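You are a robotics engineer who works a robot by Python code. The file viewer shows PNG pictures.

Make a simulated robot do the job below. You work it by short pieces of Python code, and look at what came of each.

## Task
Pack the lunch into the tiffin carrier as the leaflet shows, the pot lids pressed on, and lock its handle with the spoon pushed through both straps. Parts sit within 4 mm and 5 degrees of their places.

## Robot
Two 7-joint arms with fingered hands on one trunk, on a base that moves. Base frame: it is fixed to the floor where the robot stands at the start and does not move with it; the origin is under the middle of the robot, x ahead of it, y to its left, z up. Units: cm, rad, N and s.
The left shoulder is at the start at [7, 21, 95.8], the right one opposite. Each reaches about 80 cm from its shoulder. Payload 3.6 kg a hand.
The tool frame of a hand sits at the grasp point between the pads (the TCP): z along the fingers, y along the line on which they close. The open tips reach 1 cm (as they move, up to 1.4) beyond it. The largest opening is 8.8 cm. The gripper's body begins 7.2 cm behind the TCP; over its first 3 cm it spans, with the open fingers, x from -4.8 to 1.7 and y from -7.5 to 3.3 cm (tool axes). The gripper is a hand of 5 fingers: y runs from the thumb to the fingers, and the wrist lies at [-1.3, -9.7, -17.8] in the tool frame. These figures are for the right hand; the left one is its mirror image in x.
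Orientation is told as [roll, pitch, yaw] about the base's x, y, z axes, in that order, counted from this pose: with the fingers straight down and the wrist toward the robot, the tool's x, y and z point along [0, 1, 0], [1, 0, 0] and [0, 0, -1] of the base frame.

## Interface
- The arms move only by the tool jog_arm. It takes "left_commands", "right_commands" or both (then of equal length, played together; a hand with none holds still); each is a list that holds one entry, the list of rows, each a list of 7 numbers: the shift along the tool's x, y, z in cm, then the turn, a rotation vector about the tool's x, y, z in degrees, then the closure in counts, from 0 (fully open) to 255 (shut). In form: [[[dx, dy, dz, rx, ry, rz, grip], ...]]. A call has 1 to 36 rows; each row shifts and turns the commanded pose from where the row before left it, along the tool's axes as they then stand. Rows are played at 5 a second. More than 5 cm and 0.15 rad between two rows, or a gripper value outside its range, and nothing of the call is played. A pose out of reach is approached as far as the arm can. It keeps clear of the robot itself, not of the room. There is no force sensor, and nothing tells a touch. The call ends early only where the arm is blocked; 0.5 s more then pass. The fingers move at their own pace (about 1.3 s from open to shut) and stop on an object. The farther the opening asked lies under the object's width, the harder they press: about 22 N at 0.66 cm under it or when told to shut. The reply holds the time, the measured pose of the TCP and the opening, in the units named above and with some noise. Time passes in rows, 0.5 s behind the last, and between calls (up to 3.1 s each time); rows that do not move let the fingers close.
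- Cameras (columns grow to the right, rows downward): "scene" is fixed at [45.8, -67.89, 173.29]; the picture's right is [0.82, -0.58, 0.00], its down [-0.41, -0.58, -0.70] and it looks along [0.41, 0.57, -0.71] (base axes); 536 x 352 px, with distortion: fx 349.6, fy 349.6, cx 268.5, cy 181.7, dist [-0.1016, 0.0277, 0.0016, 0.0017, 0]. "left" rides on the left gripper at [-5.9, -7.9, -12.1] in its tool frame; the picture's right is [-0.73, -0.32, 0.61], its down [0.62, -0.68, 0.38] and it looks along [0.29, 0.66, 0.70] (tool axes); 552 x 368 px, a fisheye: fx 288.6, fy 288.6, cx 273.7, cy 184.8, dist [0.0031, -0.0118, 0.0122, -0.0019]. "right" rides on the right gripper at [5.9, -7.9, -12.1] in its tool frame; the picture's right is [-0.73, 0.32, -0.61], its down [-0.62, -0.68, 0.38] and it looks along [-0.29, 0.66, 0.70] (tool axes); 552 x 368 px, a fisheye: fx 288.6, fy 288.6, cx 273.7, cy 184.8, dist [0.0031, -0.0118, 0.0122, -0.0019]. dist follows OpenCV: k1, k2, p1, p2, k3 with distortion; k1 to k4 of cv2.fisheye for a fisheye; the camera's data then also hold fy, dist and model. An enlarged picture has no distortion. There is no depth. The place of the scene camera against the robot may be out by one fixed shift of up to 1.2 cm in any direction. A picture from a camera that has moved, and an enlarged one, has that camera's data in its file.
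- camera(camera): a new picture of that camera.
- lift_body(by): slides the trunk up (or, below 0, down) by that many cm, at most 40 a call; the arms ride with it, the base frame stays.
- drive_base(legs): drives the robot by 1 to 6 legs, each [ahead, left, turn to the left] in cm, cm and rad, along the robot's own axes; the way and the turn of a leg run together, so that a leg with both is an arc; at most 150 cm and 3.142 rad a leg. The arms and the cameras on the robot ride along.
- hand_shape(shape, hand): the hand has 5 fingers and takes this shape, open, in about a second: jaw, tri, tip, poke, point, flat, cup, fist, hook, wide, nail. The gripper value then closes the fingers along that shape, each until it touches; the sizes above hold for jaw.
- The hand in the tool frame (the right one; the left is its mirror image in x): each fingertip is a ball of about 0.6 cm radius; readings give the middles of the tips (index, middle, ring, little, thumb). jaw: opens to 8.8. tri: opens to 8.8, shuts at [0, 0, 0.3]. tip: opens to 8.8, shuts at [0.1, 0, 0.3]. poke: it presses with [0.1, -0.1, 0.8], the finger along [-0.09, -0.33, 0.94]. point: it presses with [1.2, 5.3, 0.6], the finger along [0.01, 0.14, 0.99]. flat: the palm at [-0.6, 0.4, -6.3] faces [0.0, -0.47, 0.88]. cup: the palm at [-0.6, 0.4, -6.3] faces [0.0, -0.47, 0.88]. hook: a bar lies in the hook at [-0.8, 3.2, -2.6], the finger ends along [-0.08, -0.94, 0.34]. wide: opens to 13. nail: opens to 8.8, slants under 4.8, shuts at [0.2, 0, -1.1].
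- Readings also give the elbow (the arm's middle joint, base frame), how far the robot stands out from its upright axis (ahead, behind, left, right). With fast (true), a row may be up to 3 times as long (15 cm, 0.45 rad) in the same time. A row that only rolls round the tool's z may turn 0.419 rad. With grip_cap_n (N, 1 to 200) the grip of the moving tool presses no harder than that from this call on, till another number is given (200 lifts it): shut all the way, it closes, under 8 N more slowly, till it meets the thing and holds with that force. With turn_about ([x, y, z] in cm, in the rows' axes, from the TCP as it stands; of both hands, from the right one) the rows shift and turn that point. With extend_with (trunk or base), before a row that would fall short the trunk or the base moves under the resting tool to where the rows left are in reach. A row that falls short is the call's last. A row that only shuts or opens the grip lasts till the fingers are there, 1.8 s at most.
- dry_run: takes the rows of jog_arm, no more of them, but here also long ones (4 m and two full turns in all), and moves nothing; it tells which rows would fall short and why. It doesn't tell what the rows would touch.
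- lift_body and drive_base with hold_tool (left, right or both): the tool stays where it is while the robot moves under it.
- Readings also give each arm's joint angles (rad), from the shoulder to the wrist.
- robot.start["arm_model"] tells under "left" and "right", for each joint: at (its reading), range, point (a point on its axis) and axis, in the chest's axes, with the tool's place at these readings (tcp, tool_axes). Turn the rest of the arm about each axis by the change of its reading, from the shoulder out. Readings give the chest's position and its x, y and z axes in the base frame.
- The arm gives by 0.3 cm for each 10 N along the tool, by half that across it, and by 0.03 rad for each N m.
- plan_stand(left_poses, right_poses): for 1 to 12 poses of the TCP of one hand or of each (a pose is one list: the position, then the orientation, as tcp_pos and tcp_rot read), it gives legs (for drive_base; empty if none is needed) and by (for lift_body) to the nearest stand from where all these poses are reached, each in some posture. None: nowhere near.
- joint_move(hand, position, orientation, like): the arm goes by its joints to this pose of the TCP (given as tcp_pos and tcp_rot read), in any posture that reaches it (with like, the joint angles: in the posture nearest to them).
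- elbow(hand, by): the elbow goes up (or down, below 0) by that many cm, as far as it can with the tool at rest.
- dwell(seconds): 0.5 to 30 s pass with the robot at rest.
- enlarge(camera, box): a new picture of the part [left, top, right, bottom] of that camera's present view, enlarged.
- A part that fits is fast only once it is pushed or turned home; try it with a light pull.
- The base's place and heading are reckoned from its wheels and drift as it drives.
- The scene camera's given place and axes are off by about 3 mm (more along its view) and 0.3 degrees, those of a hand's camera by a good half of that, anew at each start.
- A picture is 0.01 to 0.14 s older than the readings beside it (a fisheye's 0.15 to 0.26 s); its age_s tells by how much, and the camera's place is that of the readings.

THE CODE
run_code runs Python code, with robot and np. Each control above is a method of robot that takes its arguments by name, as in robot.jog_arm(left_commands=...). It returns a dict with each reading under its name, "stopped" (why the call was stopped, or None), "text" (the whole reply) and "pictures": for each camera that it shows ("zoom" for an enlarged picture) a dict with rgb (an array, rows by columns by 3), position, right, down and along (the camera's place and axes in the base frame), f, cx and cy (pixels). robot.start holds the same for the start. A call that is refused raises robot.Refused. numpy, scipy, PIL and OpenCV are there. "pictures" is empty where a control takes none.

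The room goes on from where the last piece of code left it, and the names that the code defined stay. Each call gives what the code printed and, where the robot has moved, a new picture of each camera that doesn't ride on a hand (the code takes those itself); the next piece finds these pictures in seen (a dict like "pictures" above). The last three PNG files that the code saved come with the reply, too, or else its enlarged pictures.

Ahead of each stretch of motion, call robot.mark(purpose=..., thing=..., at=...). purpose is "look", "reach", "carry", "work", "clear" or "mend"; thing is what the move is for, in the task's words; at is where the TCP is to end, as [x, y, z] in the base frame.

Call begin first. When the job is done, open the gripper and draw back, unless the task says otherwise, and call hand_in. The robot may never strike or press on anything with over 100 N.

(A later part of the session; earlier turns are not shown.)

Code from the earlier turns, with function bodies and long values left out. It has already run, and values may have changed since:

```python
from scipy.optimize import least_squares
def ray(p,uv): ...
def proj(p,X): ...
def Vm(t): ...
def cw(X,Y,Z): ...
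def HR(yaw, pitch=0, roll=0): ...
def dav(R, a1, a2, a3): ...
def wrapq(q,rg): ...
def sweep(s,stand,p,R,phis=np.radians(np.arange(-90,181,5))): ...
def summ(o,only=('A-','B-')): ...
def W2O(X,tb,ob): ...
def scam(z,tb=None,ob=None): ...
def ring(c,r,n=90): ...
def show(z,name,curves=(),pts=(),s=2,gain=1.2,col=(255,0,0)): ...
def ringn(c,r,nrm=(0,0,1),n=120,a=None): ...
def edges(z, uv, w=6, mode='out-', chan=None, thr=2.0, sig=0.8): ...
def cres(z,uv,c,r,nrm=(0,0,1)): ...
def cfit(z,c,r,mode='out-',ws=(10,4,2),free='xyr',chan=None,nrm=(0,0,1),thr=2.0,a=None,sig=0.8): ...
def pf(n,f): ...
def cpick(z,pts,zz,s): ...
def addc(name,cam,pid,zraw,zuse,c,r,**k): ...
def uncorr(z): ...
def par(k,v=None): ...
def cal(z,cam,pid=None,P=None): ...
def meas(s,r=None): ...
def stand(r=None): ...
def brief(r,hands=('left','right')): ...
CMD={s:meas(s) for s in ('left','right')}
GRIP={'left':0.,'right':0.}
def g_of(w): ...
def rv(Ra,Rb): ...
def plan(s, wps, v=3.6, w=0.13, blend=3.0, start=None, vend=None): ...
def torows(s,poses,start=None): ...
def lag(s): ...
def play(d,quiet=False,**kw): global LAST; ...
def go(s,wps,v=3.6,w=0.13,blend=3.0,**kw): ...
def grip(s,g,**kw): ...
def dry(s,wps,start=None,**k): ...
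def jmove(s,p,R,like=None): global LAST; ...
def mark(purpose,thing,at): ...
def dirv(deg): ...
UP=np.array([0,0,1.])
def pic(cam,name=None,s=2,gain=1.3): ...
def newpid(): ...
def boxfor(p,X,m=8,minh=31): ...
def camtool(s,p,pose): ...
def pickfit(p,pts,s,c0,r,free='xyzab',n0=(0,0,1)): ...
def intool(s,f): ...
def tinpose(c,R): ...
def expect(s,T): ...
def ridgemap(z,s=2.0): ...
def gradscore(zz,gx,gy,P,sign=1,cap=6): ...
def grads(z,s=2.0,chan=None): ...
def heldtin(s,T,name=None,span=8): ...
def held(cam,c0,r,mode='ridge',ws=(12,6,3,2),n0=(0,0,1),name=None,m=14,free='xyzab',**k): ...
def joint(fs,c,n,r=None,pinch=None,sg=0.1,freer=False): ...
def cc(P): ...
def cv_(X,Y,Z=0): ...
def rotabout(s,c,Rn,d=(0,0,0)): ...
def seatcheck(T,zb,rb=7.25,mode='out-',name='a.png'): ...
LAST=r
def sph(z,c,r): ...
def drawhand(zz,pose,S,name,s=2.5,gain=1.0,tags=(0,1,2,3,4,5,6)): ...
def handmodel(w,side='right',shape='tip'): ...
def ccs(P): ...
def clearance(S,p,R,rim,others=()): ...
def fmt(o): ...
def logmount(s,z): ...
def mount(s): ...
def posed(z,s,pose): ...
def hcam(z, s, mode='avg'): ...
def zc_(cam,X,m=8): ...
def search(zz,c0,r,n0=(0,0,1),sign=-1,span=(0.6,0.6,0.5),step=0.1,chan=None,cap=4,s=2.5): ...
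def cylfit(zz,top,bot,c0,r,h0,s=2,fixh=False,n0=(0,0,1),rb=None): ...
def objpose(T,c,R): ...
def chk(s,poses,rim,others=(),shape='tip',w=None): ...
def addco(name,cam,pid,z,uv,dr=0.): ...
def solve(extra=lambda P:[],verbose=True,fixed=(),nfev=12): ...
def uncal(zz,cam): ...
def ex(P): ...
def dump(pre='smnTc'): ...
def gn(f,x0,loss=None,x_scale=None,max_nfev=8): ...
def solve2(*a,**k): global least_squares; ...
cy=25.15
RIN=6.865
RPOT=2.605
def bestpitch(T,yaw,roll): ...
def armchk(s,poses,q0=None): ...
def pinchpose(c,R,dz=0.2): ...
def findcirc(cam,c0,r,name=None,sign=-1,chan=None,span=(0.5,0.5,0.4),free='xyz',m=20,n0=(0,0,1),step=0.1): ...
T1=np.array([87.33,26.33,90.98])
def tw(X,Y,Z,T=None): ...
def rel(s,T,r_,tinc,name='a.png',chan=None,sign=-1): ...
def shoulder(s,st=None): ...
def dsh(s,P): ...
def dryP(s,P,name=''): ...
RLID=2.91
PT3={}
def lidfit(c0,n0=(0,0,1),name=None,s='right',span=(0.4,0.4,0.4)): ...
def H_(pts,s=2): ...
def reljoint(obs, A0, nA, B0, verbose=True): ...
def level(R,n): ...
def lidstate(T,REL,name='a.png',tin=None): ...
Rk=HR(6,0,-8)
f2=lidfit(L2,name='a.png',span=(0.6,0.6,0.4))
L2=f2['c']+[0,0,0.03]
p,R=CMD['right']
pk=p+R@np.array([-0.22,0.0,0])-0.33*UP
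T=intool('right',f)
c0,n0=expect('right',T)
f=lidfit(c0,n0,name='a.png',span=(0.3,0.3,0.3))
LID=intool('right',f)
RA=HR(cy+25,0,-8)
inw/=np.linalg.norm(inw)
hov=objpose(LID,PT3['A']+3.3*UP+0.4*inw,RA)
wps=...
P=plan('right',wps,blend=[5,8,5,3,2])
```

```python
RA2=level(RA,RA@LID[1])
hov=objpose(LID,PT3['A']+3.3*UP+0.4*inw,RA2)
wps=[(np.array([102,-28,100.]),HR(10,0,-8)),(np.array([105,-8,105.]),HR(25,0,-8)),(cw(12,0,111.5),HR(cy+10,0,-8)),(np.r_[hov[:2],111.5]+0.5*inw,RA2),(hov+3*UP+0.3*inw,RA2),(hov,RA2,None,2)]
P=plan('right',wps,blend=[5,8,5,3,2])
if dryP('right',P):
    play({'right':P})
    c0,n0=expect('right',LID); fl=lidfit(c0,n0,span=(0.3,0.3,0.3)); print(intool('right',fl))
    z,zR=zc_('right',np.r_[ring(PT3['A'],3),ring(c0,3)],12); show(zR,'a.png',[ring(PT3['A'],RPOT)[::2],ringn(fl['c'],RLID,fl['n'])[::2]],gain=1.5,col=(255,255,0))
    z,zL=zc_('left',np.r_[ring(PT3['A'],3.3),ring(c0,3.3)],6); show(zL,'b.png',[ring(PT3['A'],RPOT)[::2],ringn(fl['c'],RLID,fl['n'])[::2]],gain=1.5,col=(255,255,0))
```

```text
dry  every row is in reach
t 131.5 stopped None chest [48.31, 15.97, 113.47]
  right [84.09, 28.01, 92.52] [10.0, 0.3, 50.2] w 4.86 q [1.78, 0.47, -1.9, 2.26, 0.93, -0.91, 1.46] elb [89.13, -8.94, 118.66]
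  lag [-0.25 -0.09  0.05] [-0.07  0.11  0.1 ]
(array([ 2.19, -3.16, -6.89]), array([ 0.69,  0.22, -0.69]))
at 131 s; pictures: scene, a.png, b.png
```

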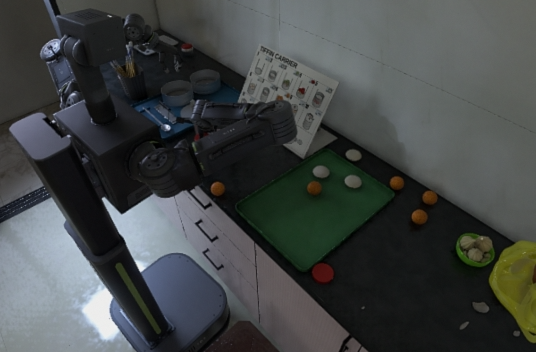

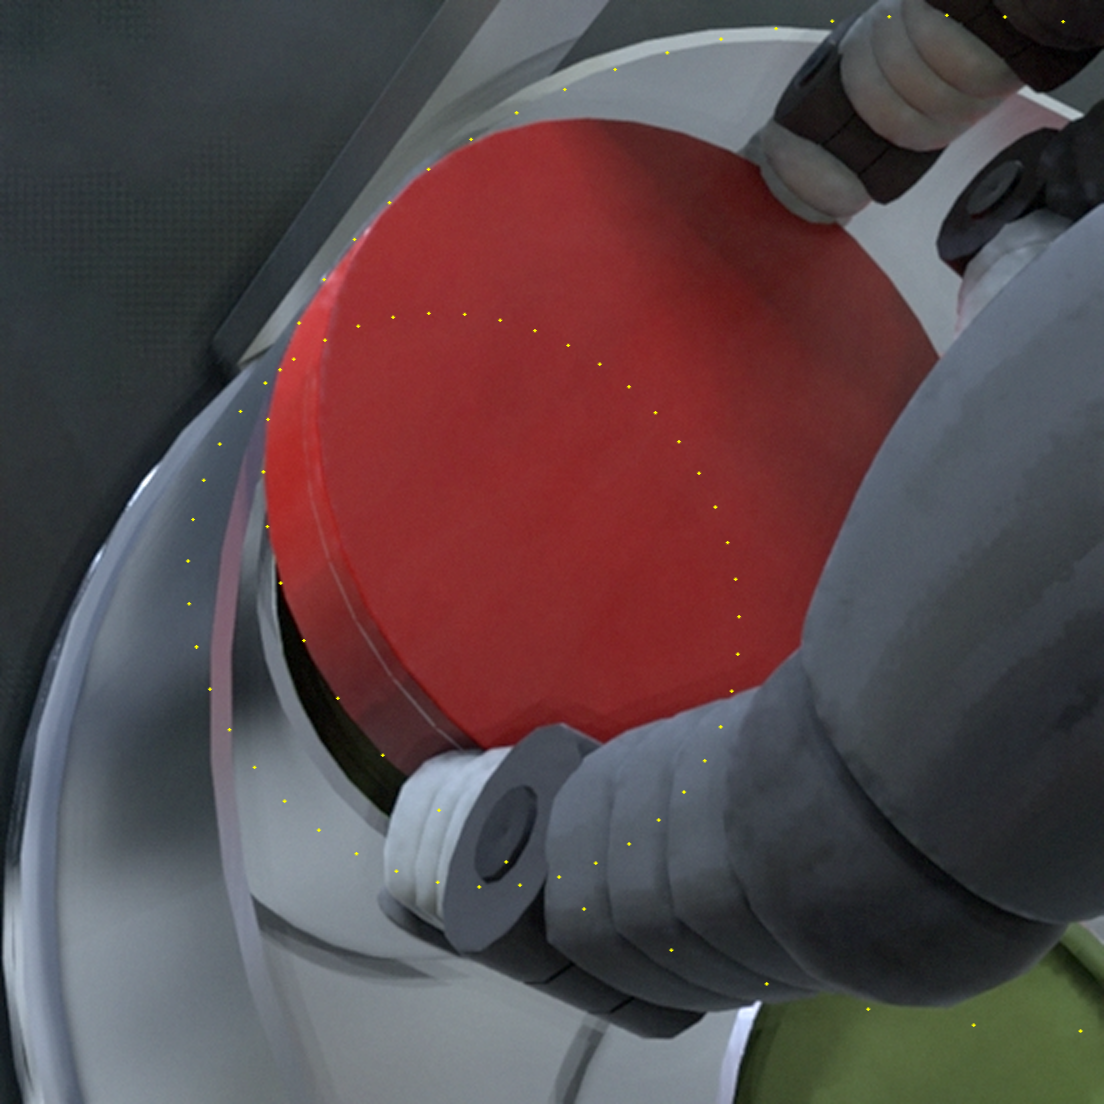

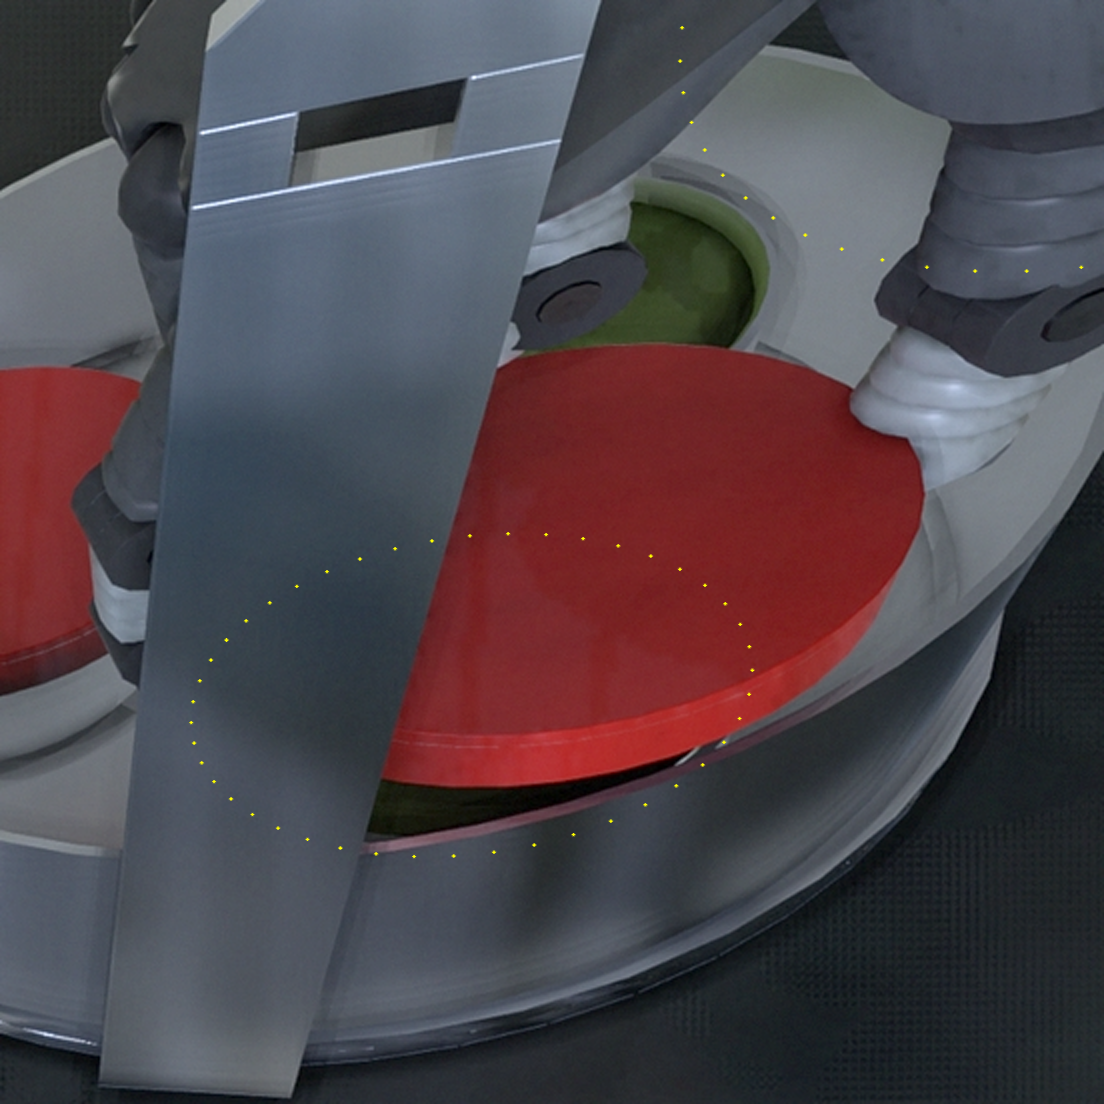

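```python
RED=(1,-1,0)
def lidfit2(zz,c0,n0,free='xyzab',ws=(14,7,3,2),h_=1.12):
    c,n=np.array(c0,float),np.array(n0,float); o=np.array(zz['position'])
    for w in ws:
        out=[]
        for dh in (0,h_):
            P=ringn(c-dh*n,RLID,n,n=160); rad=P-(c-dh*n); vis=np.einsum('ij,ij->i',rad,o-P)/RLID/np.linalg.norm(o-P,axis=1)
            uv=edges(zz,proj(zz,P),w,'out-',RED,2.5,1.0)
            d=ray(zz,uv); Q=o+d*(((c-dh*n-o)@n)/(d@n))[:,None]; rad=Q-(c-dh*n); vis=np.einsum('ij,ij->i',rad,o-Q)/np.linalg.norm(rad,axis=1)/np.linalg.norm(o-Q,axis=1)
            out.append(uv[vis<-0.03] if dh==0 else uv[vis>0.03])
        x0=np.r_[c,n[:2]/n[2]]; idx=['xyzab'.index(k) for k in free]
        def F(v):
            x=x0.copy(); x[idx]=v; nn=np.array([x[3],x[4],1]); nn/=np.linalg.norm(nn)
            return np.r_[cres(zz,out[0],x[:3],RLID,nn),cres(zz,out[1],x[:3]-h_*nn,RLID,nn),(x[:3]-c0)/0.5,(x[3:]-n0[:2]/n0[2])/0.05]
        r=least_squares(F,x0[idx],loss='cauchy',f_scale=max(0.4,w/6)); x0[idx]=r.x; c=x0[:3].copy(); n=np.array([x0[3],x0[4],1]); n/=np.linalg.norm(n)
    k0=len(out[0]); ok=np.abs(r.fun[:-5])<0.9
    return dict(c=c,n=n,r=RLID,uv=out[0][ok[:k0]],uvb=out[1][ok[k0:]],k=int(ok.sum()),e=float(r.fun[:-5][ok].std()),z=zz)
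c0,n0=expect('right',LID)
fR=lidfit2(zR,c0,n0); pf('R',fR); print(len(fR['uv']),len(fR['uvb']),intool('right',fR))
fL=lidfit2(zL,c0,n0,ws=(25,14,7,3,2)); pf('L',fL); print(len(fL['uv']),len(fL['uvb']))
ftR=findcirc('right',T1,RIN,name='c.png',sign=1,span=(0.7,0.7,0.5),m=5); print(cc(ftR['c']),cc(T1))
show(zR,'a.png',[ringn(fR['c'],RLID,fR['n'])[::2],ringn(fR['c']-1.12*fR['n'],RLID,fR['n'])[::2],ring(PT3['A']+ftR['c']-T1,RPOT)[::2]],gain=1.5,col=(255,255,0))
show(zL,'b.png',[ringn(fL['c'],RLID,fL['n'])[::2],ringn(fL['c']-1.12*fL['n'],RLID,fL['n'])[::2]],gain=1.5,col=(255,255,0))
```

```text
R c [84.339, 28.367, 92.658] r 2.910 n [0.036, 0.0] 83 0.20
46 37 (array([ 0.2 ,  0.2 , -0.15]), array([ 0.15,  0.02, -0.99]))
L c [83.819, 28.22, 92.456] r 2.910 n [0.027, 0.0] 85 0.09
42 43
right c [87.92, 26.258, 90.845] r 6.865 n [0.0, 0.0] 60 0.22
[ 0.22  0.69 90.85] [-0.1   0.18 90.98]
at 131 s; pictures: c.png, a.png, b.png
```

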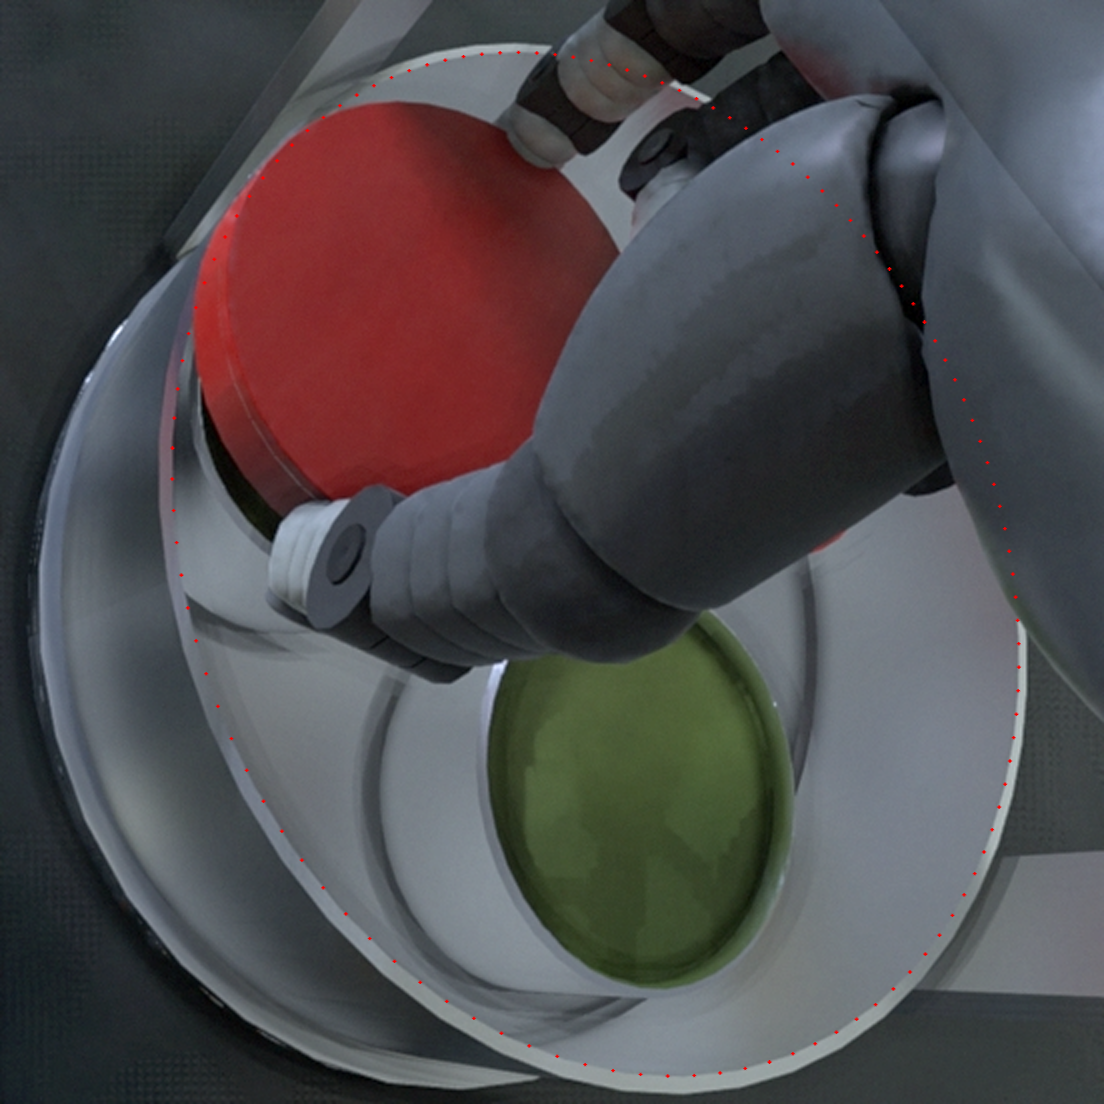

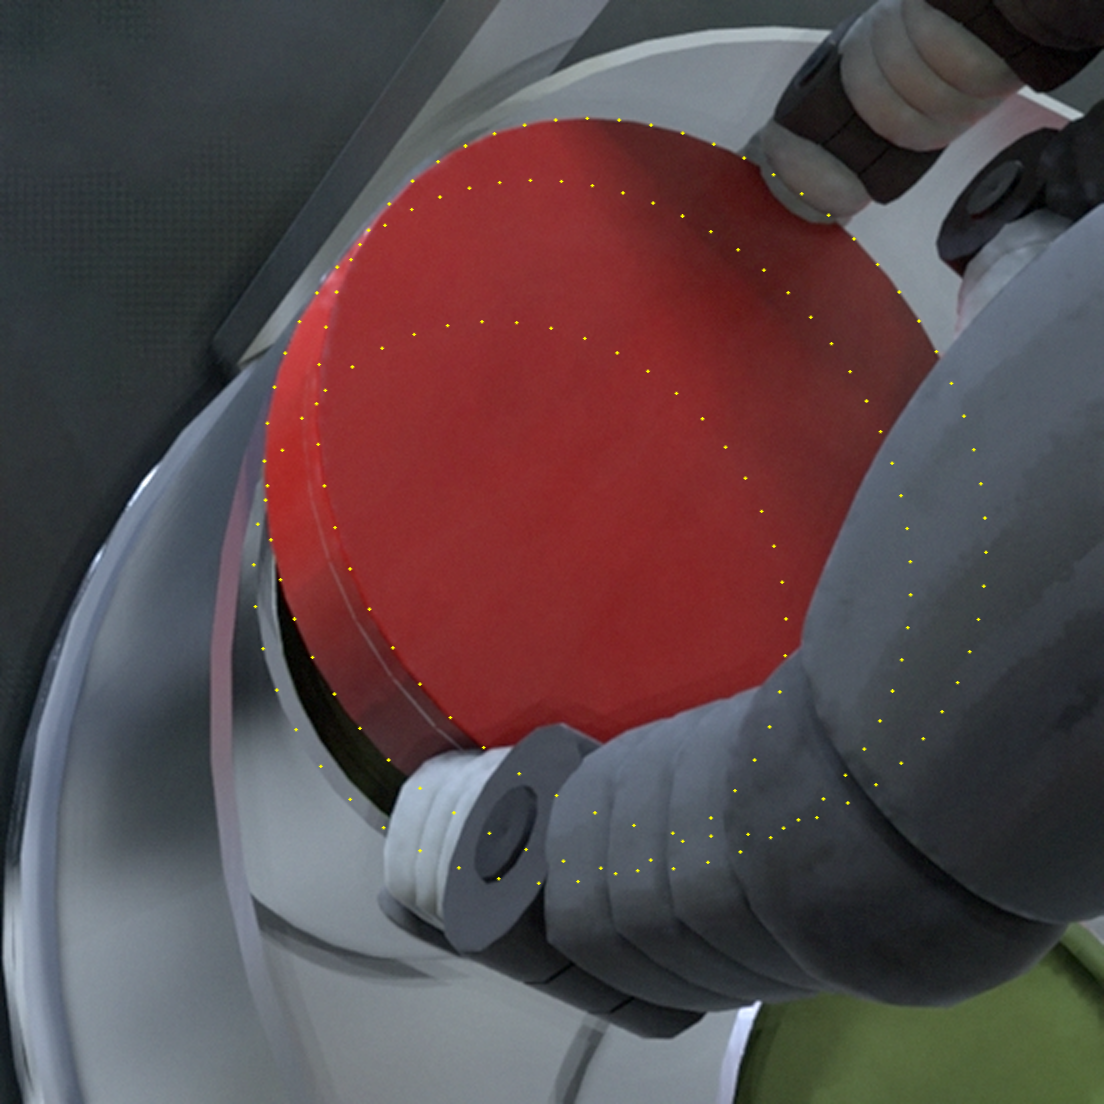

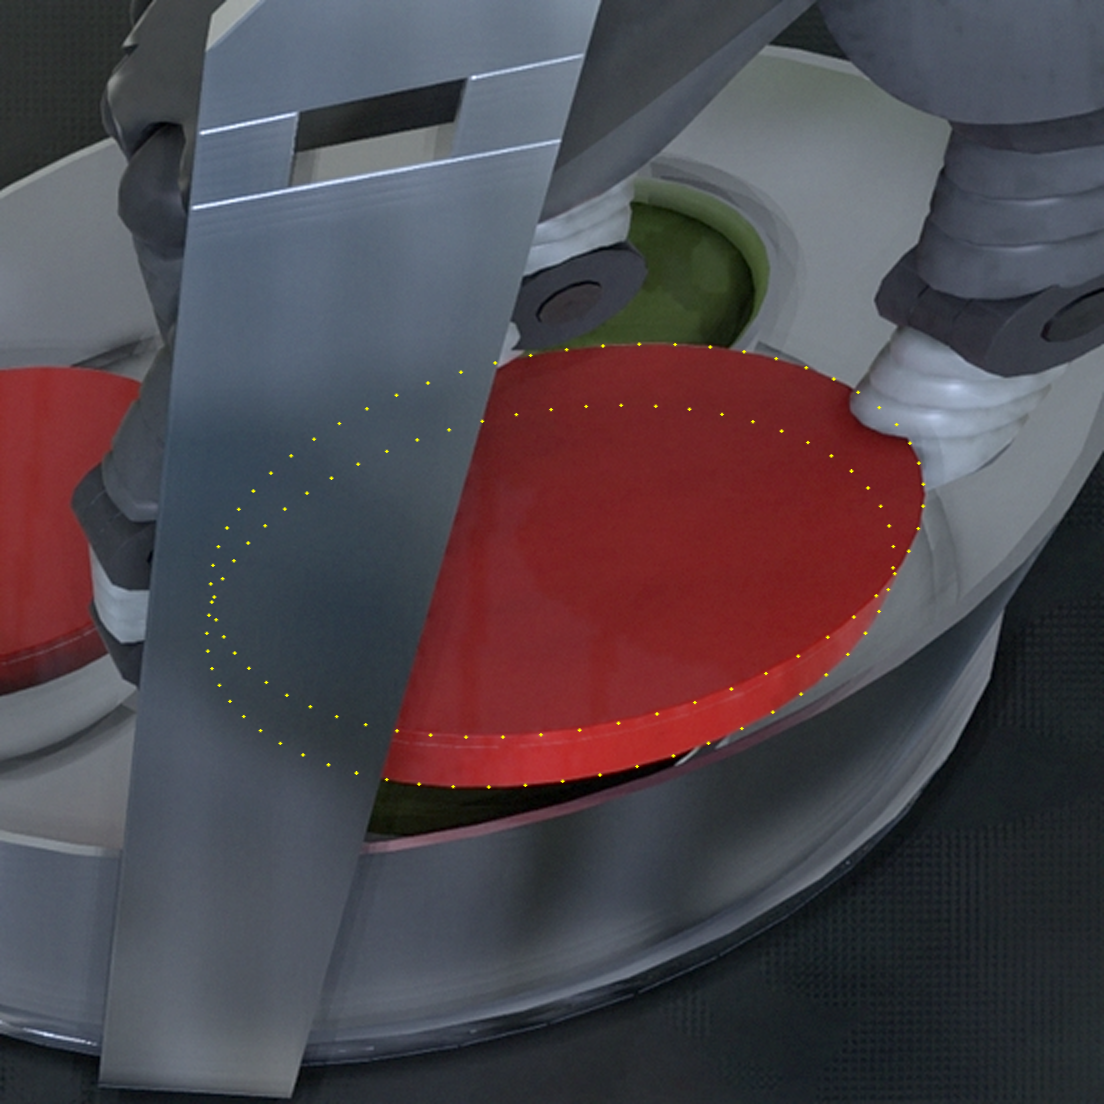

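```python
def lidstate2(T,REL,names=('a.png','b.png')):
    c0,n0=expect('right',T)
    ft=findcirc('right',T1,RIN,sign=1,span=(0.7,0.7,0.5),m=5); B=ft['c']+REL
    z,zR=zc_('right',np.r_[ring(B,3),ring(c0,3)],12); fR=lidfit2(zR,c0,n0); pf('lid R',fR)
    show(zR,names[0],[ringn(fR['c'],RLID,fR['n'])[::2],ringn(fR['c']-1.12*fR['n'],RLID,fR['n'])[::2],ring(B,RPOT)[::2],ring(B-3.15*UP,RPOT)[::2]],gain=1.5,col=(255,255,0))
    print('R lid-pot (world)',fR['c']-B,'bottom',fR['c']-1.12*fR['n']-B,'in tool',intool('right',fR))
    ftL=findcirc('left',T1,RIN,sign=1,span=(0.5,0.5,0.4),m=5); BL=ftL['c']+REL; c1=fR['c']+ftL['c']-ft['c']
    z,zL=zc_('left',np.r_[ring(BL,3.3),ring(c1,3.3)],6); fL=lidfit2(zL,c1,fR['n'],ws=(20,10,5,2)); pf('lid L',fL)
    print('L lid-pot (world)',fL['c']-BL,'bottom',fL['c']-1.12*fL['n']-BL)
    show(zL,names[1],[ringn(fL['c'],RLID,fL['n'])[::2],ringn(fL['c']-1.12*fL['n'],RLID,fL['n'])[::2],ring(BL,RPOT)[::2]],gain=1.5,col=(255,255,0))
    return fR,B,fL,BL
RELA=PT3['A']-T1; B=ftR['c']+RELA; LID=intool('right',fR)
p,R=CMD['right']; n=np.array([0.032,0,1]); n/=np.linalg.norm(n); Rn=level(R,n)
d=B-fR['c']; 
p1=rotabout('right',fR['c'],Rn,np.r_[d[:2],-0.3]+0.3*inw); p2=rotabout('right',fR['c'],Rn,d+1.9*UP+0.3*inw); p3=rotabout('right',fR['c'],Rn,d+1.45*UP+0.06*inw)
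mark('carry','second red lid',p3-1.15*UP)
go('right',[(p1,Rn),(p2,Rn),(p3,Rn)],v=0.8,blend=0.2)
fR,B,fL,BL=lidstate2(LID,RELA)
```

```text
t 132.8 stopped None chest [48.43, 16.0, 113.22]
  right [84.56, 28.24, 90.61] [8.4, -0.6, 50.3] w 4.98 q [1.75, 0.45, -1.94, 2.25, 0.84, -0.92, 1.48] elb [89.31, -8.76, 117.2]
  lag [-0.16  0.17  0.22] [-0.39  0.12  0.14]
right c [87.697, 26.283, 90.65] r 6.865 n [0.0, 0.0] 70 0.30
lid R c [84.754, 28.218, 90.571] r 2.910 n [-0.012, 0.01] 44 0.18
R lid-pot (world) [ 0.32 -0.18  1.64] bottom [ 0.33 -0.19  0.52] in tool (array([ 0.09,  0.14, -0.17]), array([ 0.16,  0.02, -0.99]))
left c [87.418, 26.141, 90.66] r 6.865 n [0.0, 0.0] 59 0.19
lid L c [84.586, 28.006, 91.105] r 2.910 n [0.028, -0.189] 60 0.28
L lid-pot (world) [ 0.43 -0.25  2.16] bottom [ 0.4  -0.04  1.07]
at 133 s; pictures: scene, a.png, b.png
```

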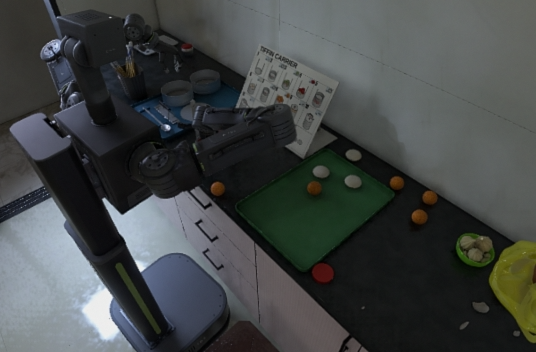

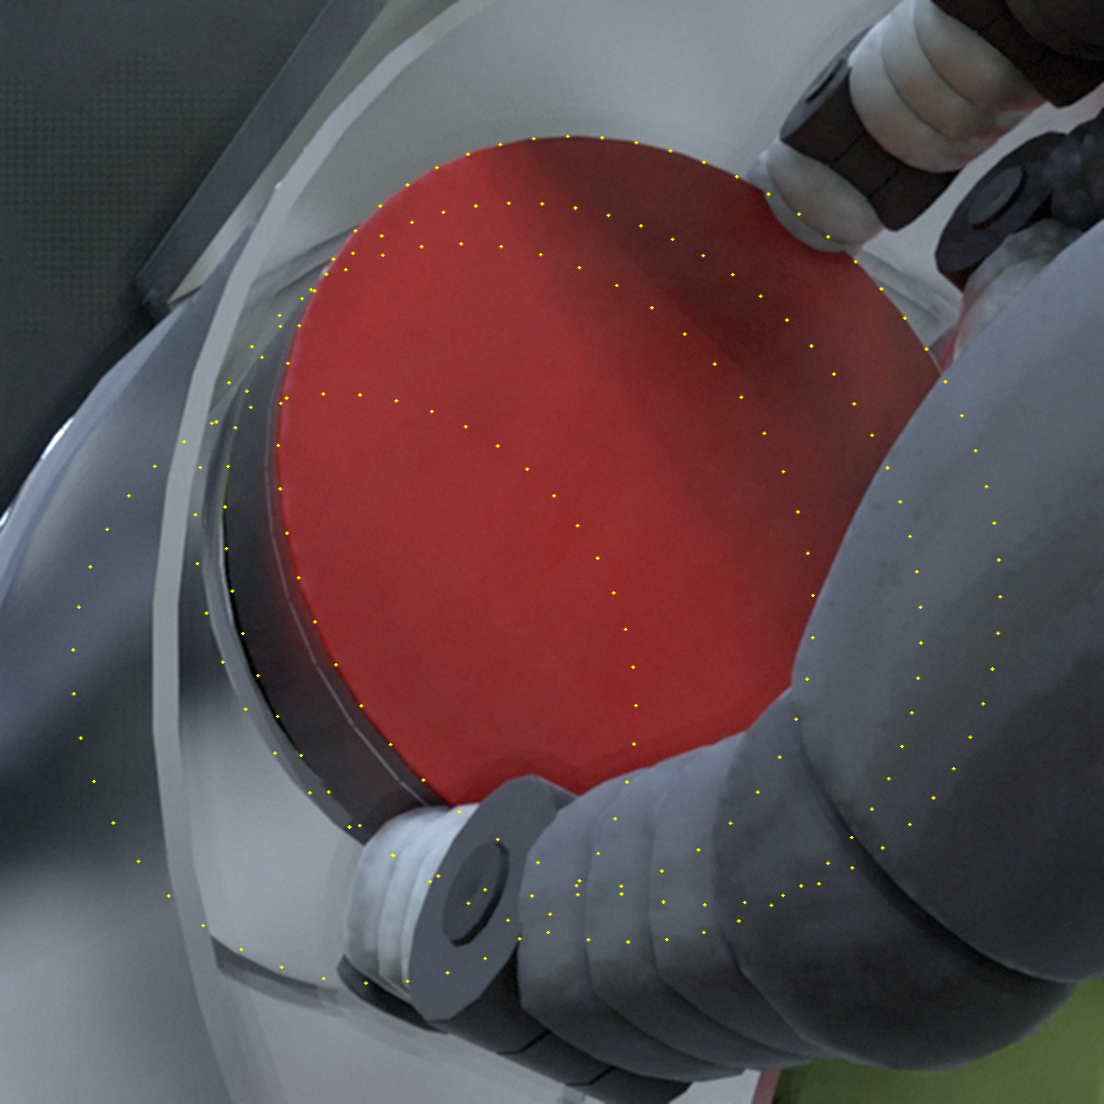

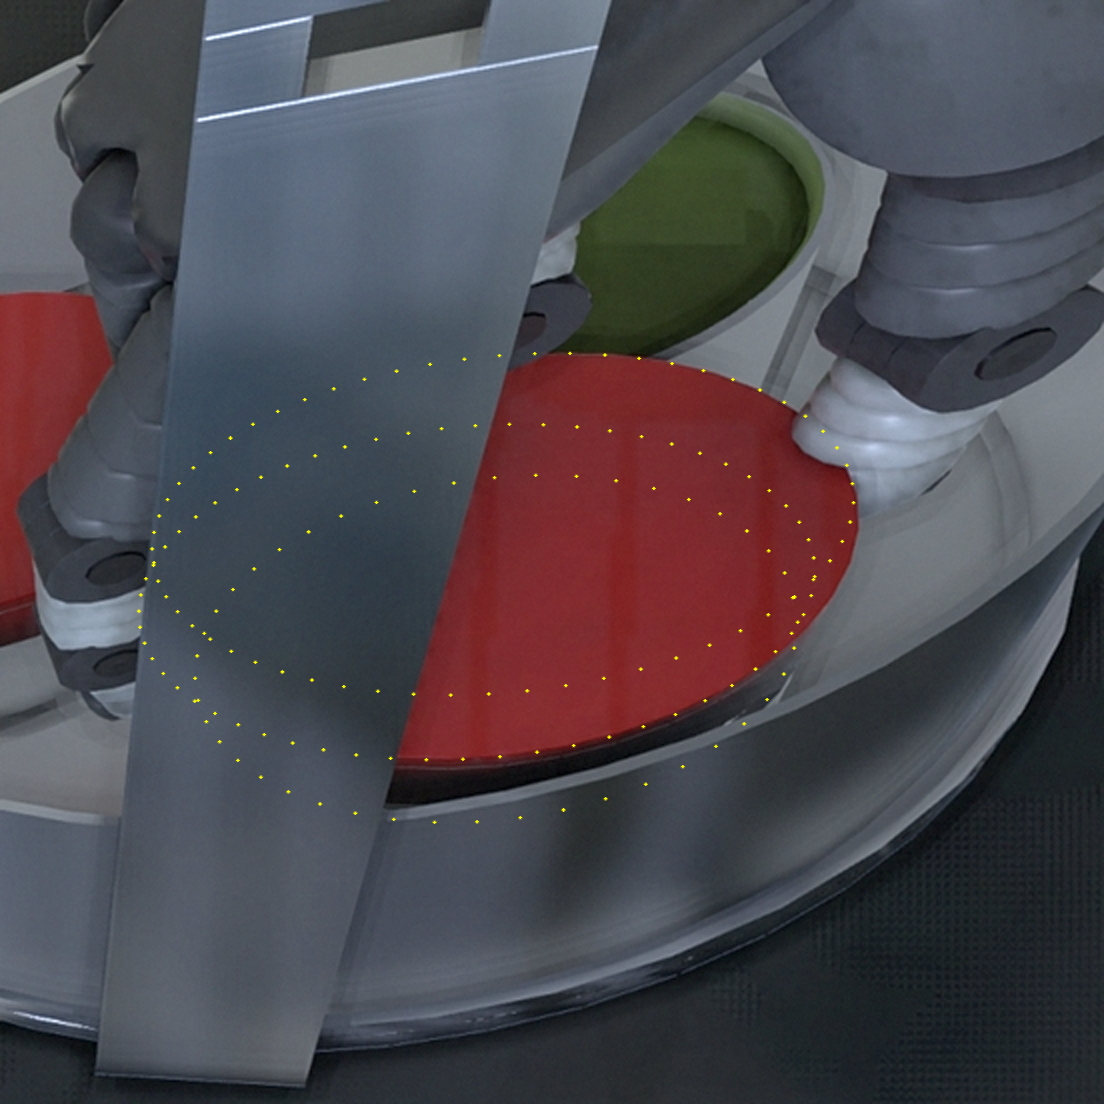

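```python
def topfit(zz,c0,n0,ws=(10,5,2),free='xyzab'):
    f=cfit(zz,c0,RLID,ws=ws,free=free,chan=RED,sig=1.0,nrm=n0,thr=2.5); f['z']=zz; return f
fr=topfit(fR['z'],fR['c'],fR['n']); pf('R',fr); print(fr['c']-B)
fl_=topfit(fL['z'],BL+[0.32,-0.18,1.64],UP,ws=(14,7,3,2)); pf('L',fl_); print(fl_['c']-BL)
show(fL['z'],'b.png',[ringn(fl_['c'],RLID,fl_['n'])[::2],ring(BL,RPOT)[::2]],gain=1.5,col=(255,255,0))
```

```text
R c [84.792, 28.257, 90.487] r 2.910 n [-0.023, 0.007] 62 0.18
[ 0.36 -0.14  1.56]
L c [84.404, 28.192, 90.717] r 2.910 n [-0.016, 0.009] 56 0.08
[ 0.25 -0.06  1.78]
at 133 s; pictures: b.png
```

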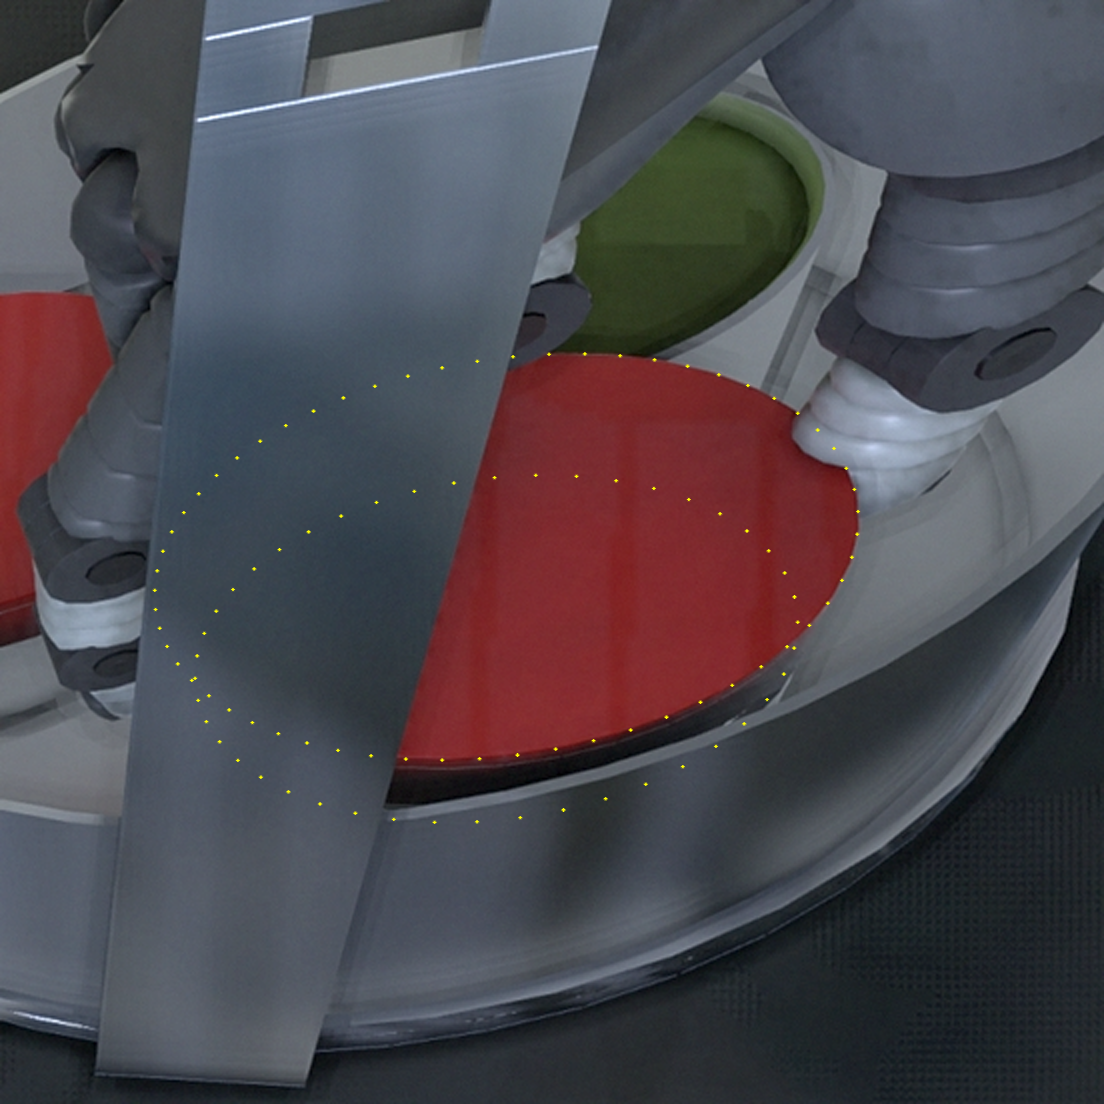

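```python
def lidstate3(T,REL,names=('a.png','b.png')):
    c0,n0=expect('right',T)
    ft=findcirc('right',T1,RIN,sign=1,span=(0.7,0.7,0.5),m=5); B=ft['c']+REL
    z,zR=zc_('right',np.r_[ring(B,3),ring(c0,3)],12); fR=topfit(zR,c0,n0,ws=(14,7,3,2)); pf('lid R',fR)
    show(zR,names[0],[ringn(fR['c'],RLID,fR['n'])[::2],ringn(fR['c']-1.12*fR['n'],RLID,fR['n'])[::2],ring(B,RPOT)[::2],ring(B-3.15*UP,RPOT)[::2]],gain=1.5,col=(255,255,0))
    print('R lid-pot (world)',fR['c']-B,'in tool',intool('right',fR))
    ftL=findcirc('left',T1,RIN,sign=1,span=(0.5,0.5,0.4),m=5); BL=ftL['c']+REL; c1=fR['c']+ftL['c']-ft['c']
    z,zL=zc_('left',np.r_[ring(BL,3.3),ring(c1,3.3)],6); fL=topfit(zL,c1,fR['n'],ws=(16,8,4,2)); pf('lid L',fL)
    print('L lid-pot (world)',fL['c']-BL)
    show(zL,names[1],[ringn(fL['c'],RLID,fL['n'])[::2],ring(BL,RPOT)[::2]],gain=1.5,col=(255,255,0))
    A=np.zeros((3,3)); b=np.zeros(3)
    for f,Bx in ((fR,B),(fL,BL)):
        d=f['c']-f['z']['position']; d/=np.linalg.norm(d); M=np.eye(3)-0.9*np.outer(d,d); A+=M; b+=M@(f['c']-Bx)
    e=np.linalg.solve(A,b); n=fR['n']+fL['n']; n/=np.linalg.norm(n); print('BOTH',e,'n',n*57.3)
    return fR,e,n
LID=intool('right',fr)
p,R=CMD['right']; n=np.array([-0.016,0.008,1]); n/=np.linalg.norm(n); Rn=level(R,n)
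p3=rotabout('right',fr['c'],Rn,[-0.22,0.13,-0.32])
go('right',[(p3,Rn)],v=0.5)
fR,e,n=lidstate3(LID,RELA)
```

```text
t 133.3 stopped None chest [48.41, 15.97, 113.22]
  right [84.38, 28.22, 90.15] [9.5, -0.6, 50.3] w 5.0 q [1.74, 0.46, -1.94, 2.25, 0.83, -0.9, 1.49] elb [89.43, -8.44, 116.98]
  lag [-0.11  0.02  0.08] [-0.16  0.04  0.16]
right c [87.652, 26.326, 90.624] r 6.865 n [0.0, 0.0] 56 0.35
lid R c [84.619, 28.395, 90.148] r 2.910 n [-0.006, -0.009] 64 0.16
R lid-pot (world) [ 0.23 -0.04  1.24] in tool (array([ 0.04,  0.23, -0.07]), array([ 0.17,  0.  , -0.99]))
left c [87.424, 26.136, 90.684] r 6.865 n [0.0, 0.0] 61 0.23
lid L c [84.297, 28.252, 90.34] r 2.910 n [0.009, -0.024] 57 0.09
L lid-pot (world) [0.13 0.   1.38]
BOTH [ 0.17 -0.05  1.3 ] n [ 0.08 -0.94 57.29]
at 133 s; pictures: scene, a.png, b.png
```

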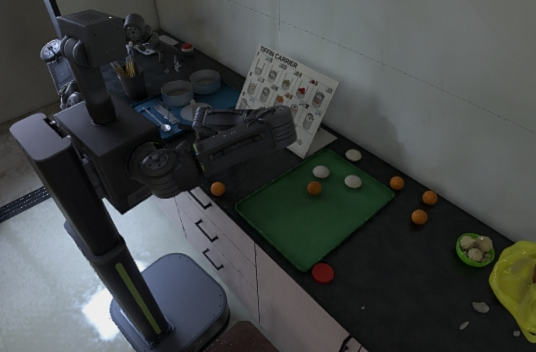

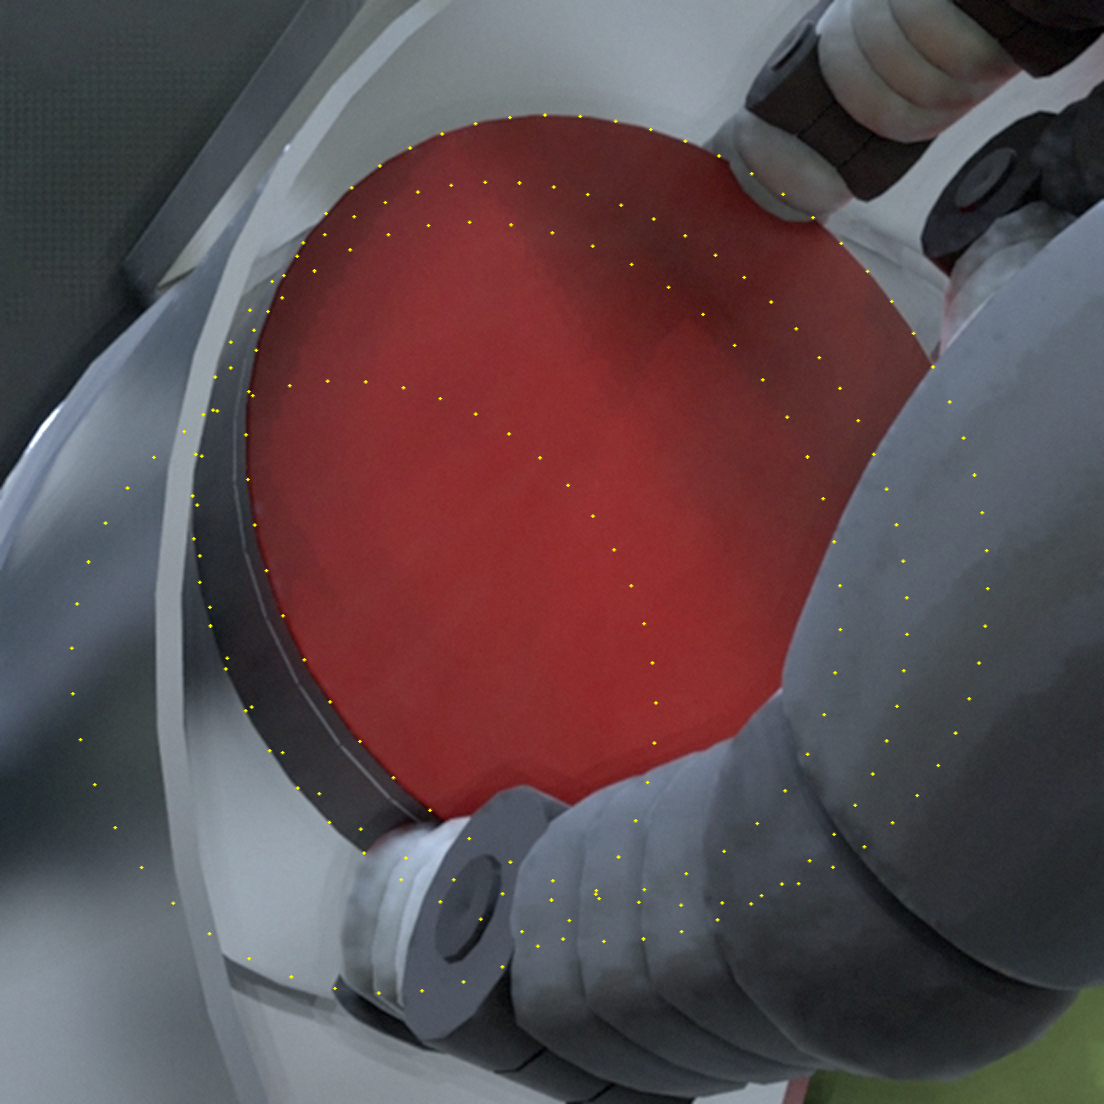

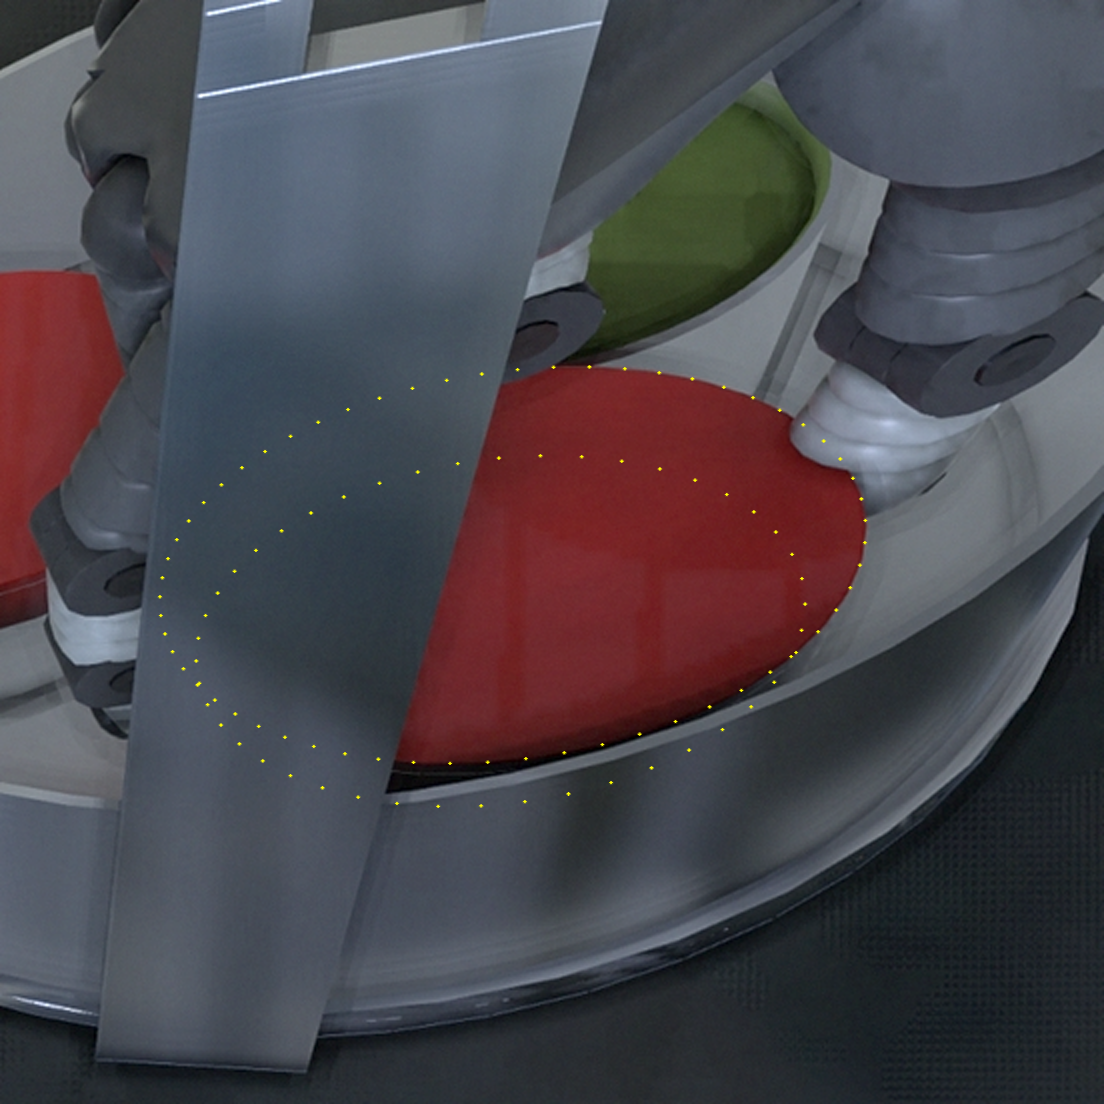

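```python
LID=intool('right',fR)
p,R=CMD['right']; d=np.array([-0.14,0.04,0])
mark('work','second red lid, press on',p+d-1.2*UP)
play({'right':[(p+d-0.05*UP,R,255),(p+d-0.2*UP,R,255),(p+d-0.55*UP,R,255),(p+d-0.95*UP,R,255),(p+d-1.25*UP,R,255)]},grip_cap_n=20)
fR,e,n=lidstate3(LID,RELA)
```

```text
t 134.6 stopped None chest [48.3, 15.87, 113.3]
  right [84.26, 28.31, 89.28] [9.5, -0.7, 50.3] w 4.49 q [1.7, 0.45, -1.95, 2.24, 0.8, -0.9, 1.49] elb [89.62, -8.52, 116.2]
  lag [-0.09  0.07  0.46] [-0.07 -0.03  0.16]
right c [87.658, 26.307, 90.376] r 6.865 n [0.0, 0.0] 55 0.25
lid R c [84.481, 28.391, 89.015] r 2.910 n [0.0, -0.007] 40 0.23
R lid-pot (world) [ 0.08 -0.03  0.36] in tool (array([ 0.03,  0.2 , -0.19]), array([ 0.16,  0.01, -0.99]))
left c [87.409, 26.187, 90.641] r 6.865 n [0.0, 0.0] 63 0.18
lid L c [85.268, 22.824, 81.186] r 2.910 n [-0.23, 0.228] 28 0.26
L lid-pot (world) [ 1.12 -5.47 -7.74]
BOTH [ 0.14 -0.62 -0.84] n [-6.69  6.42 56.55]
at 135 s; pictures: scene, a.png, b.png
```

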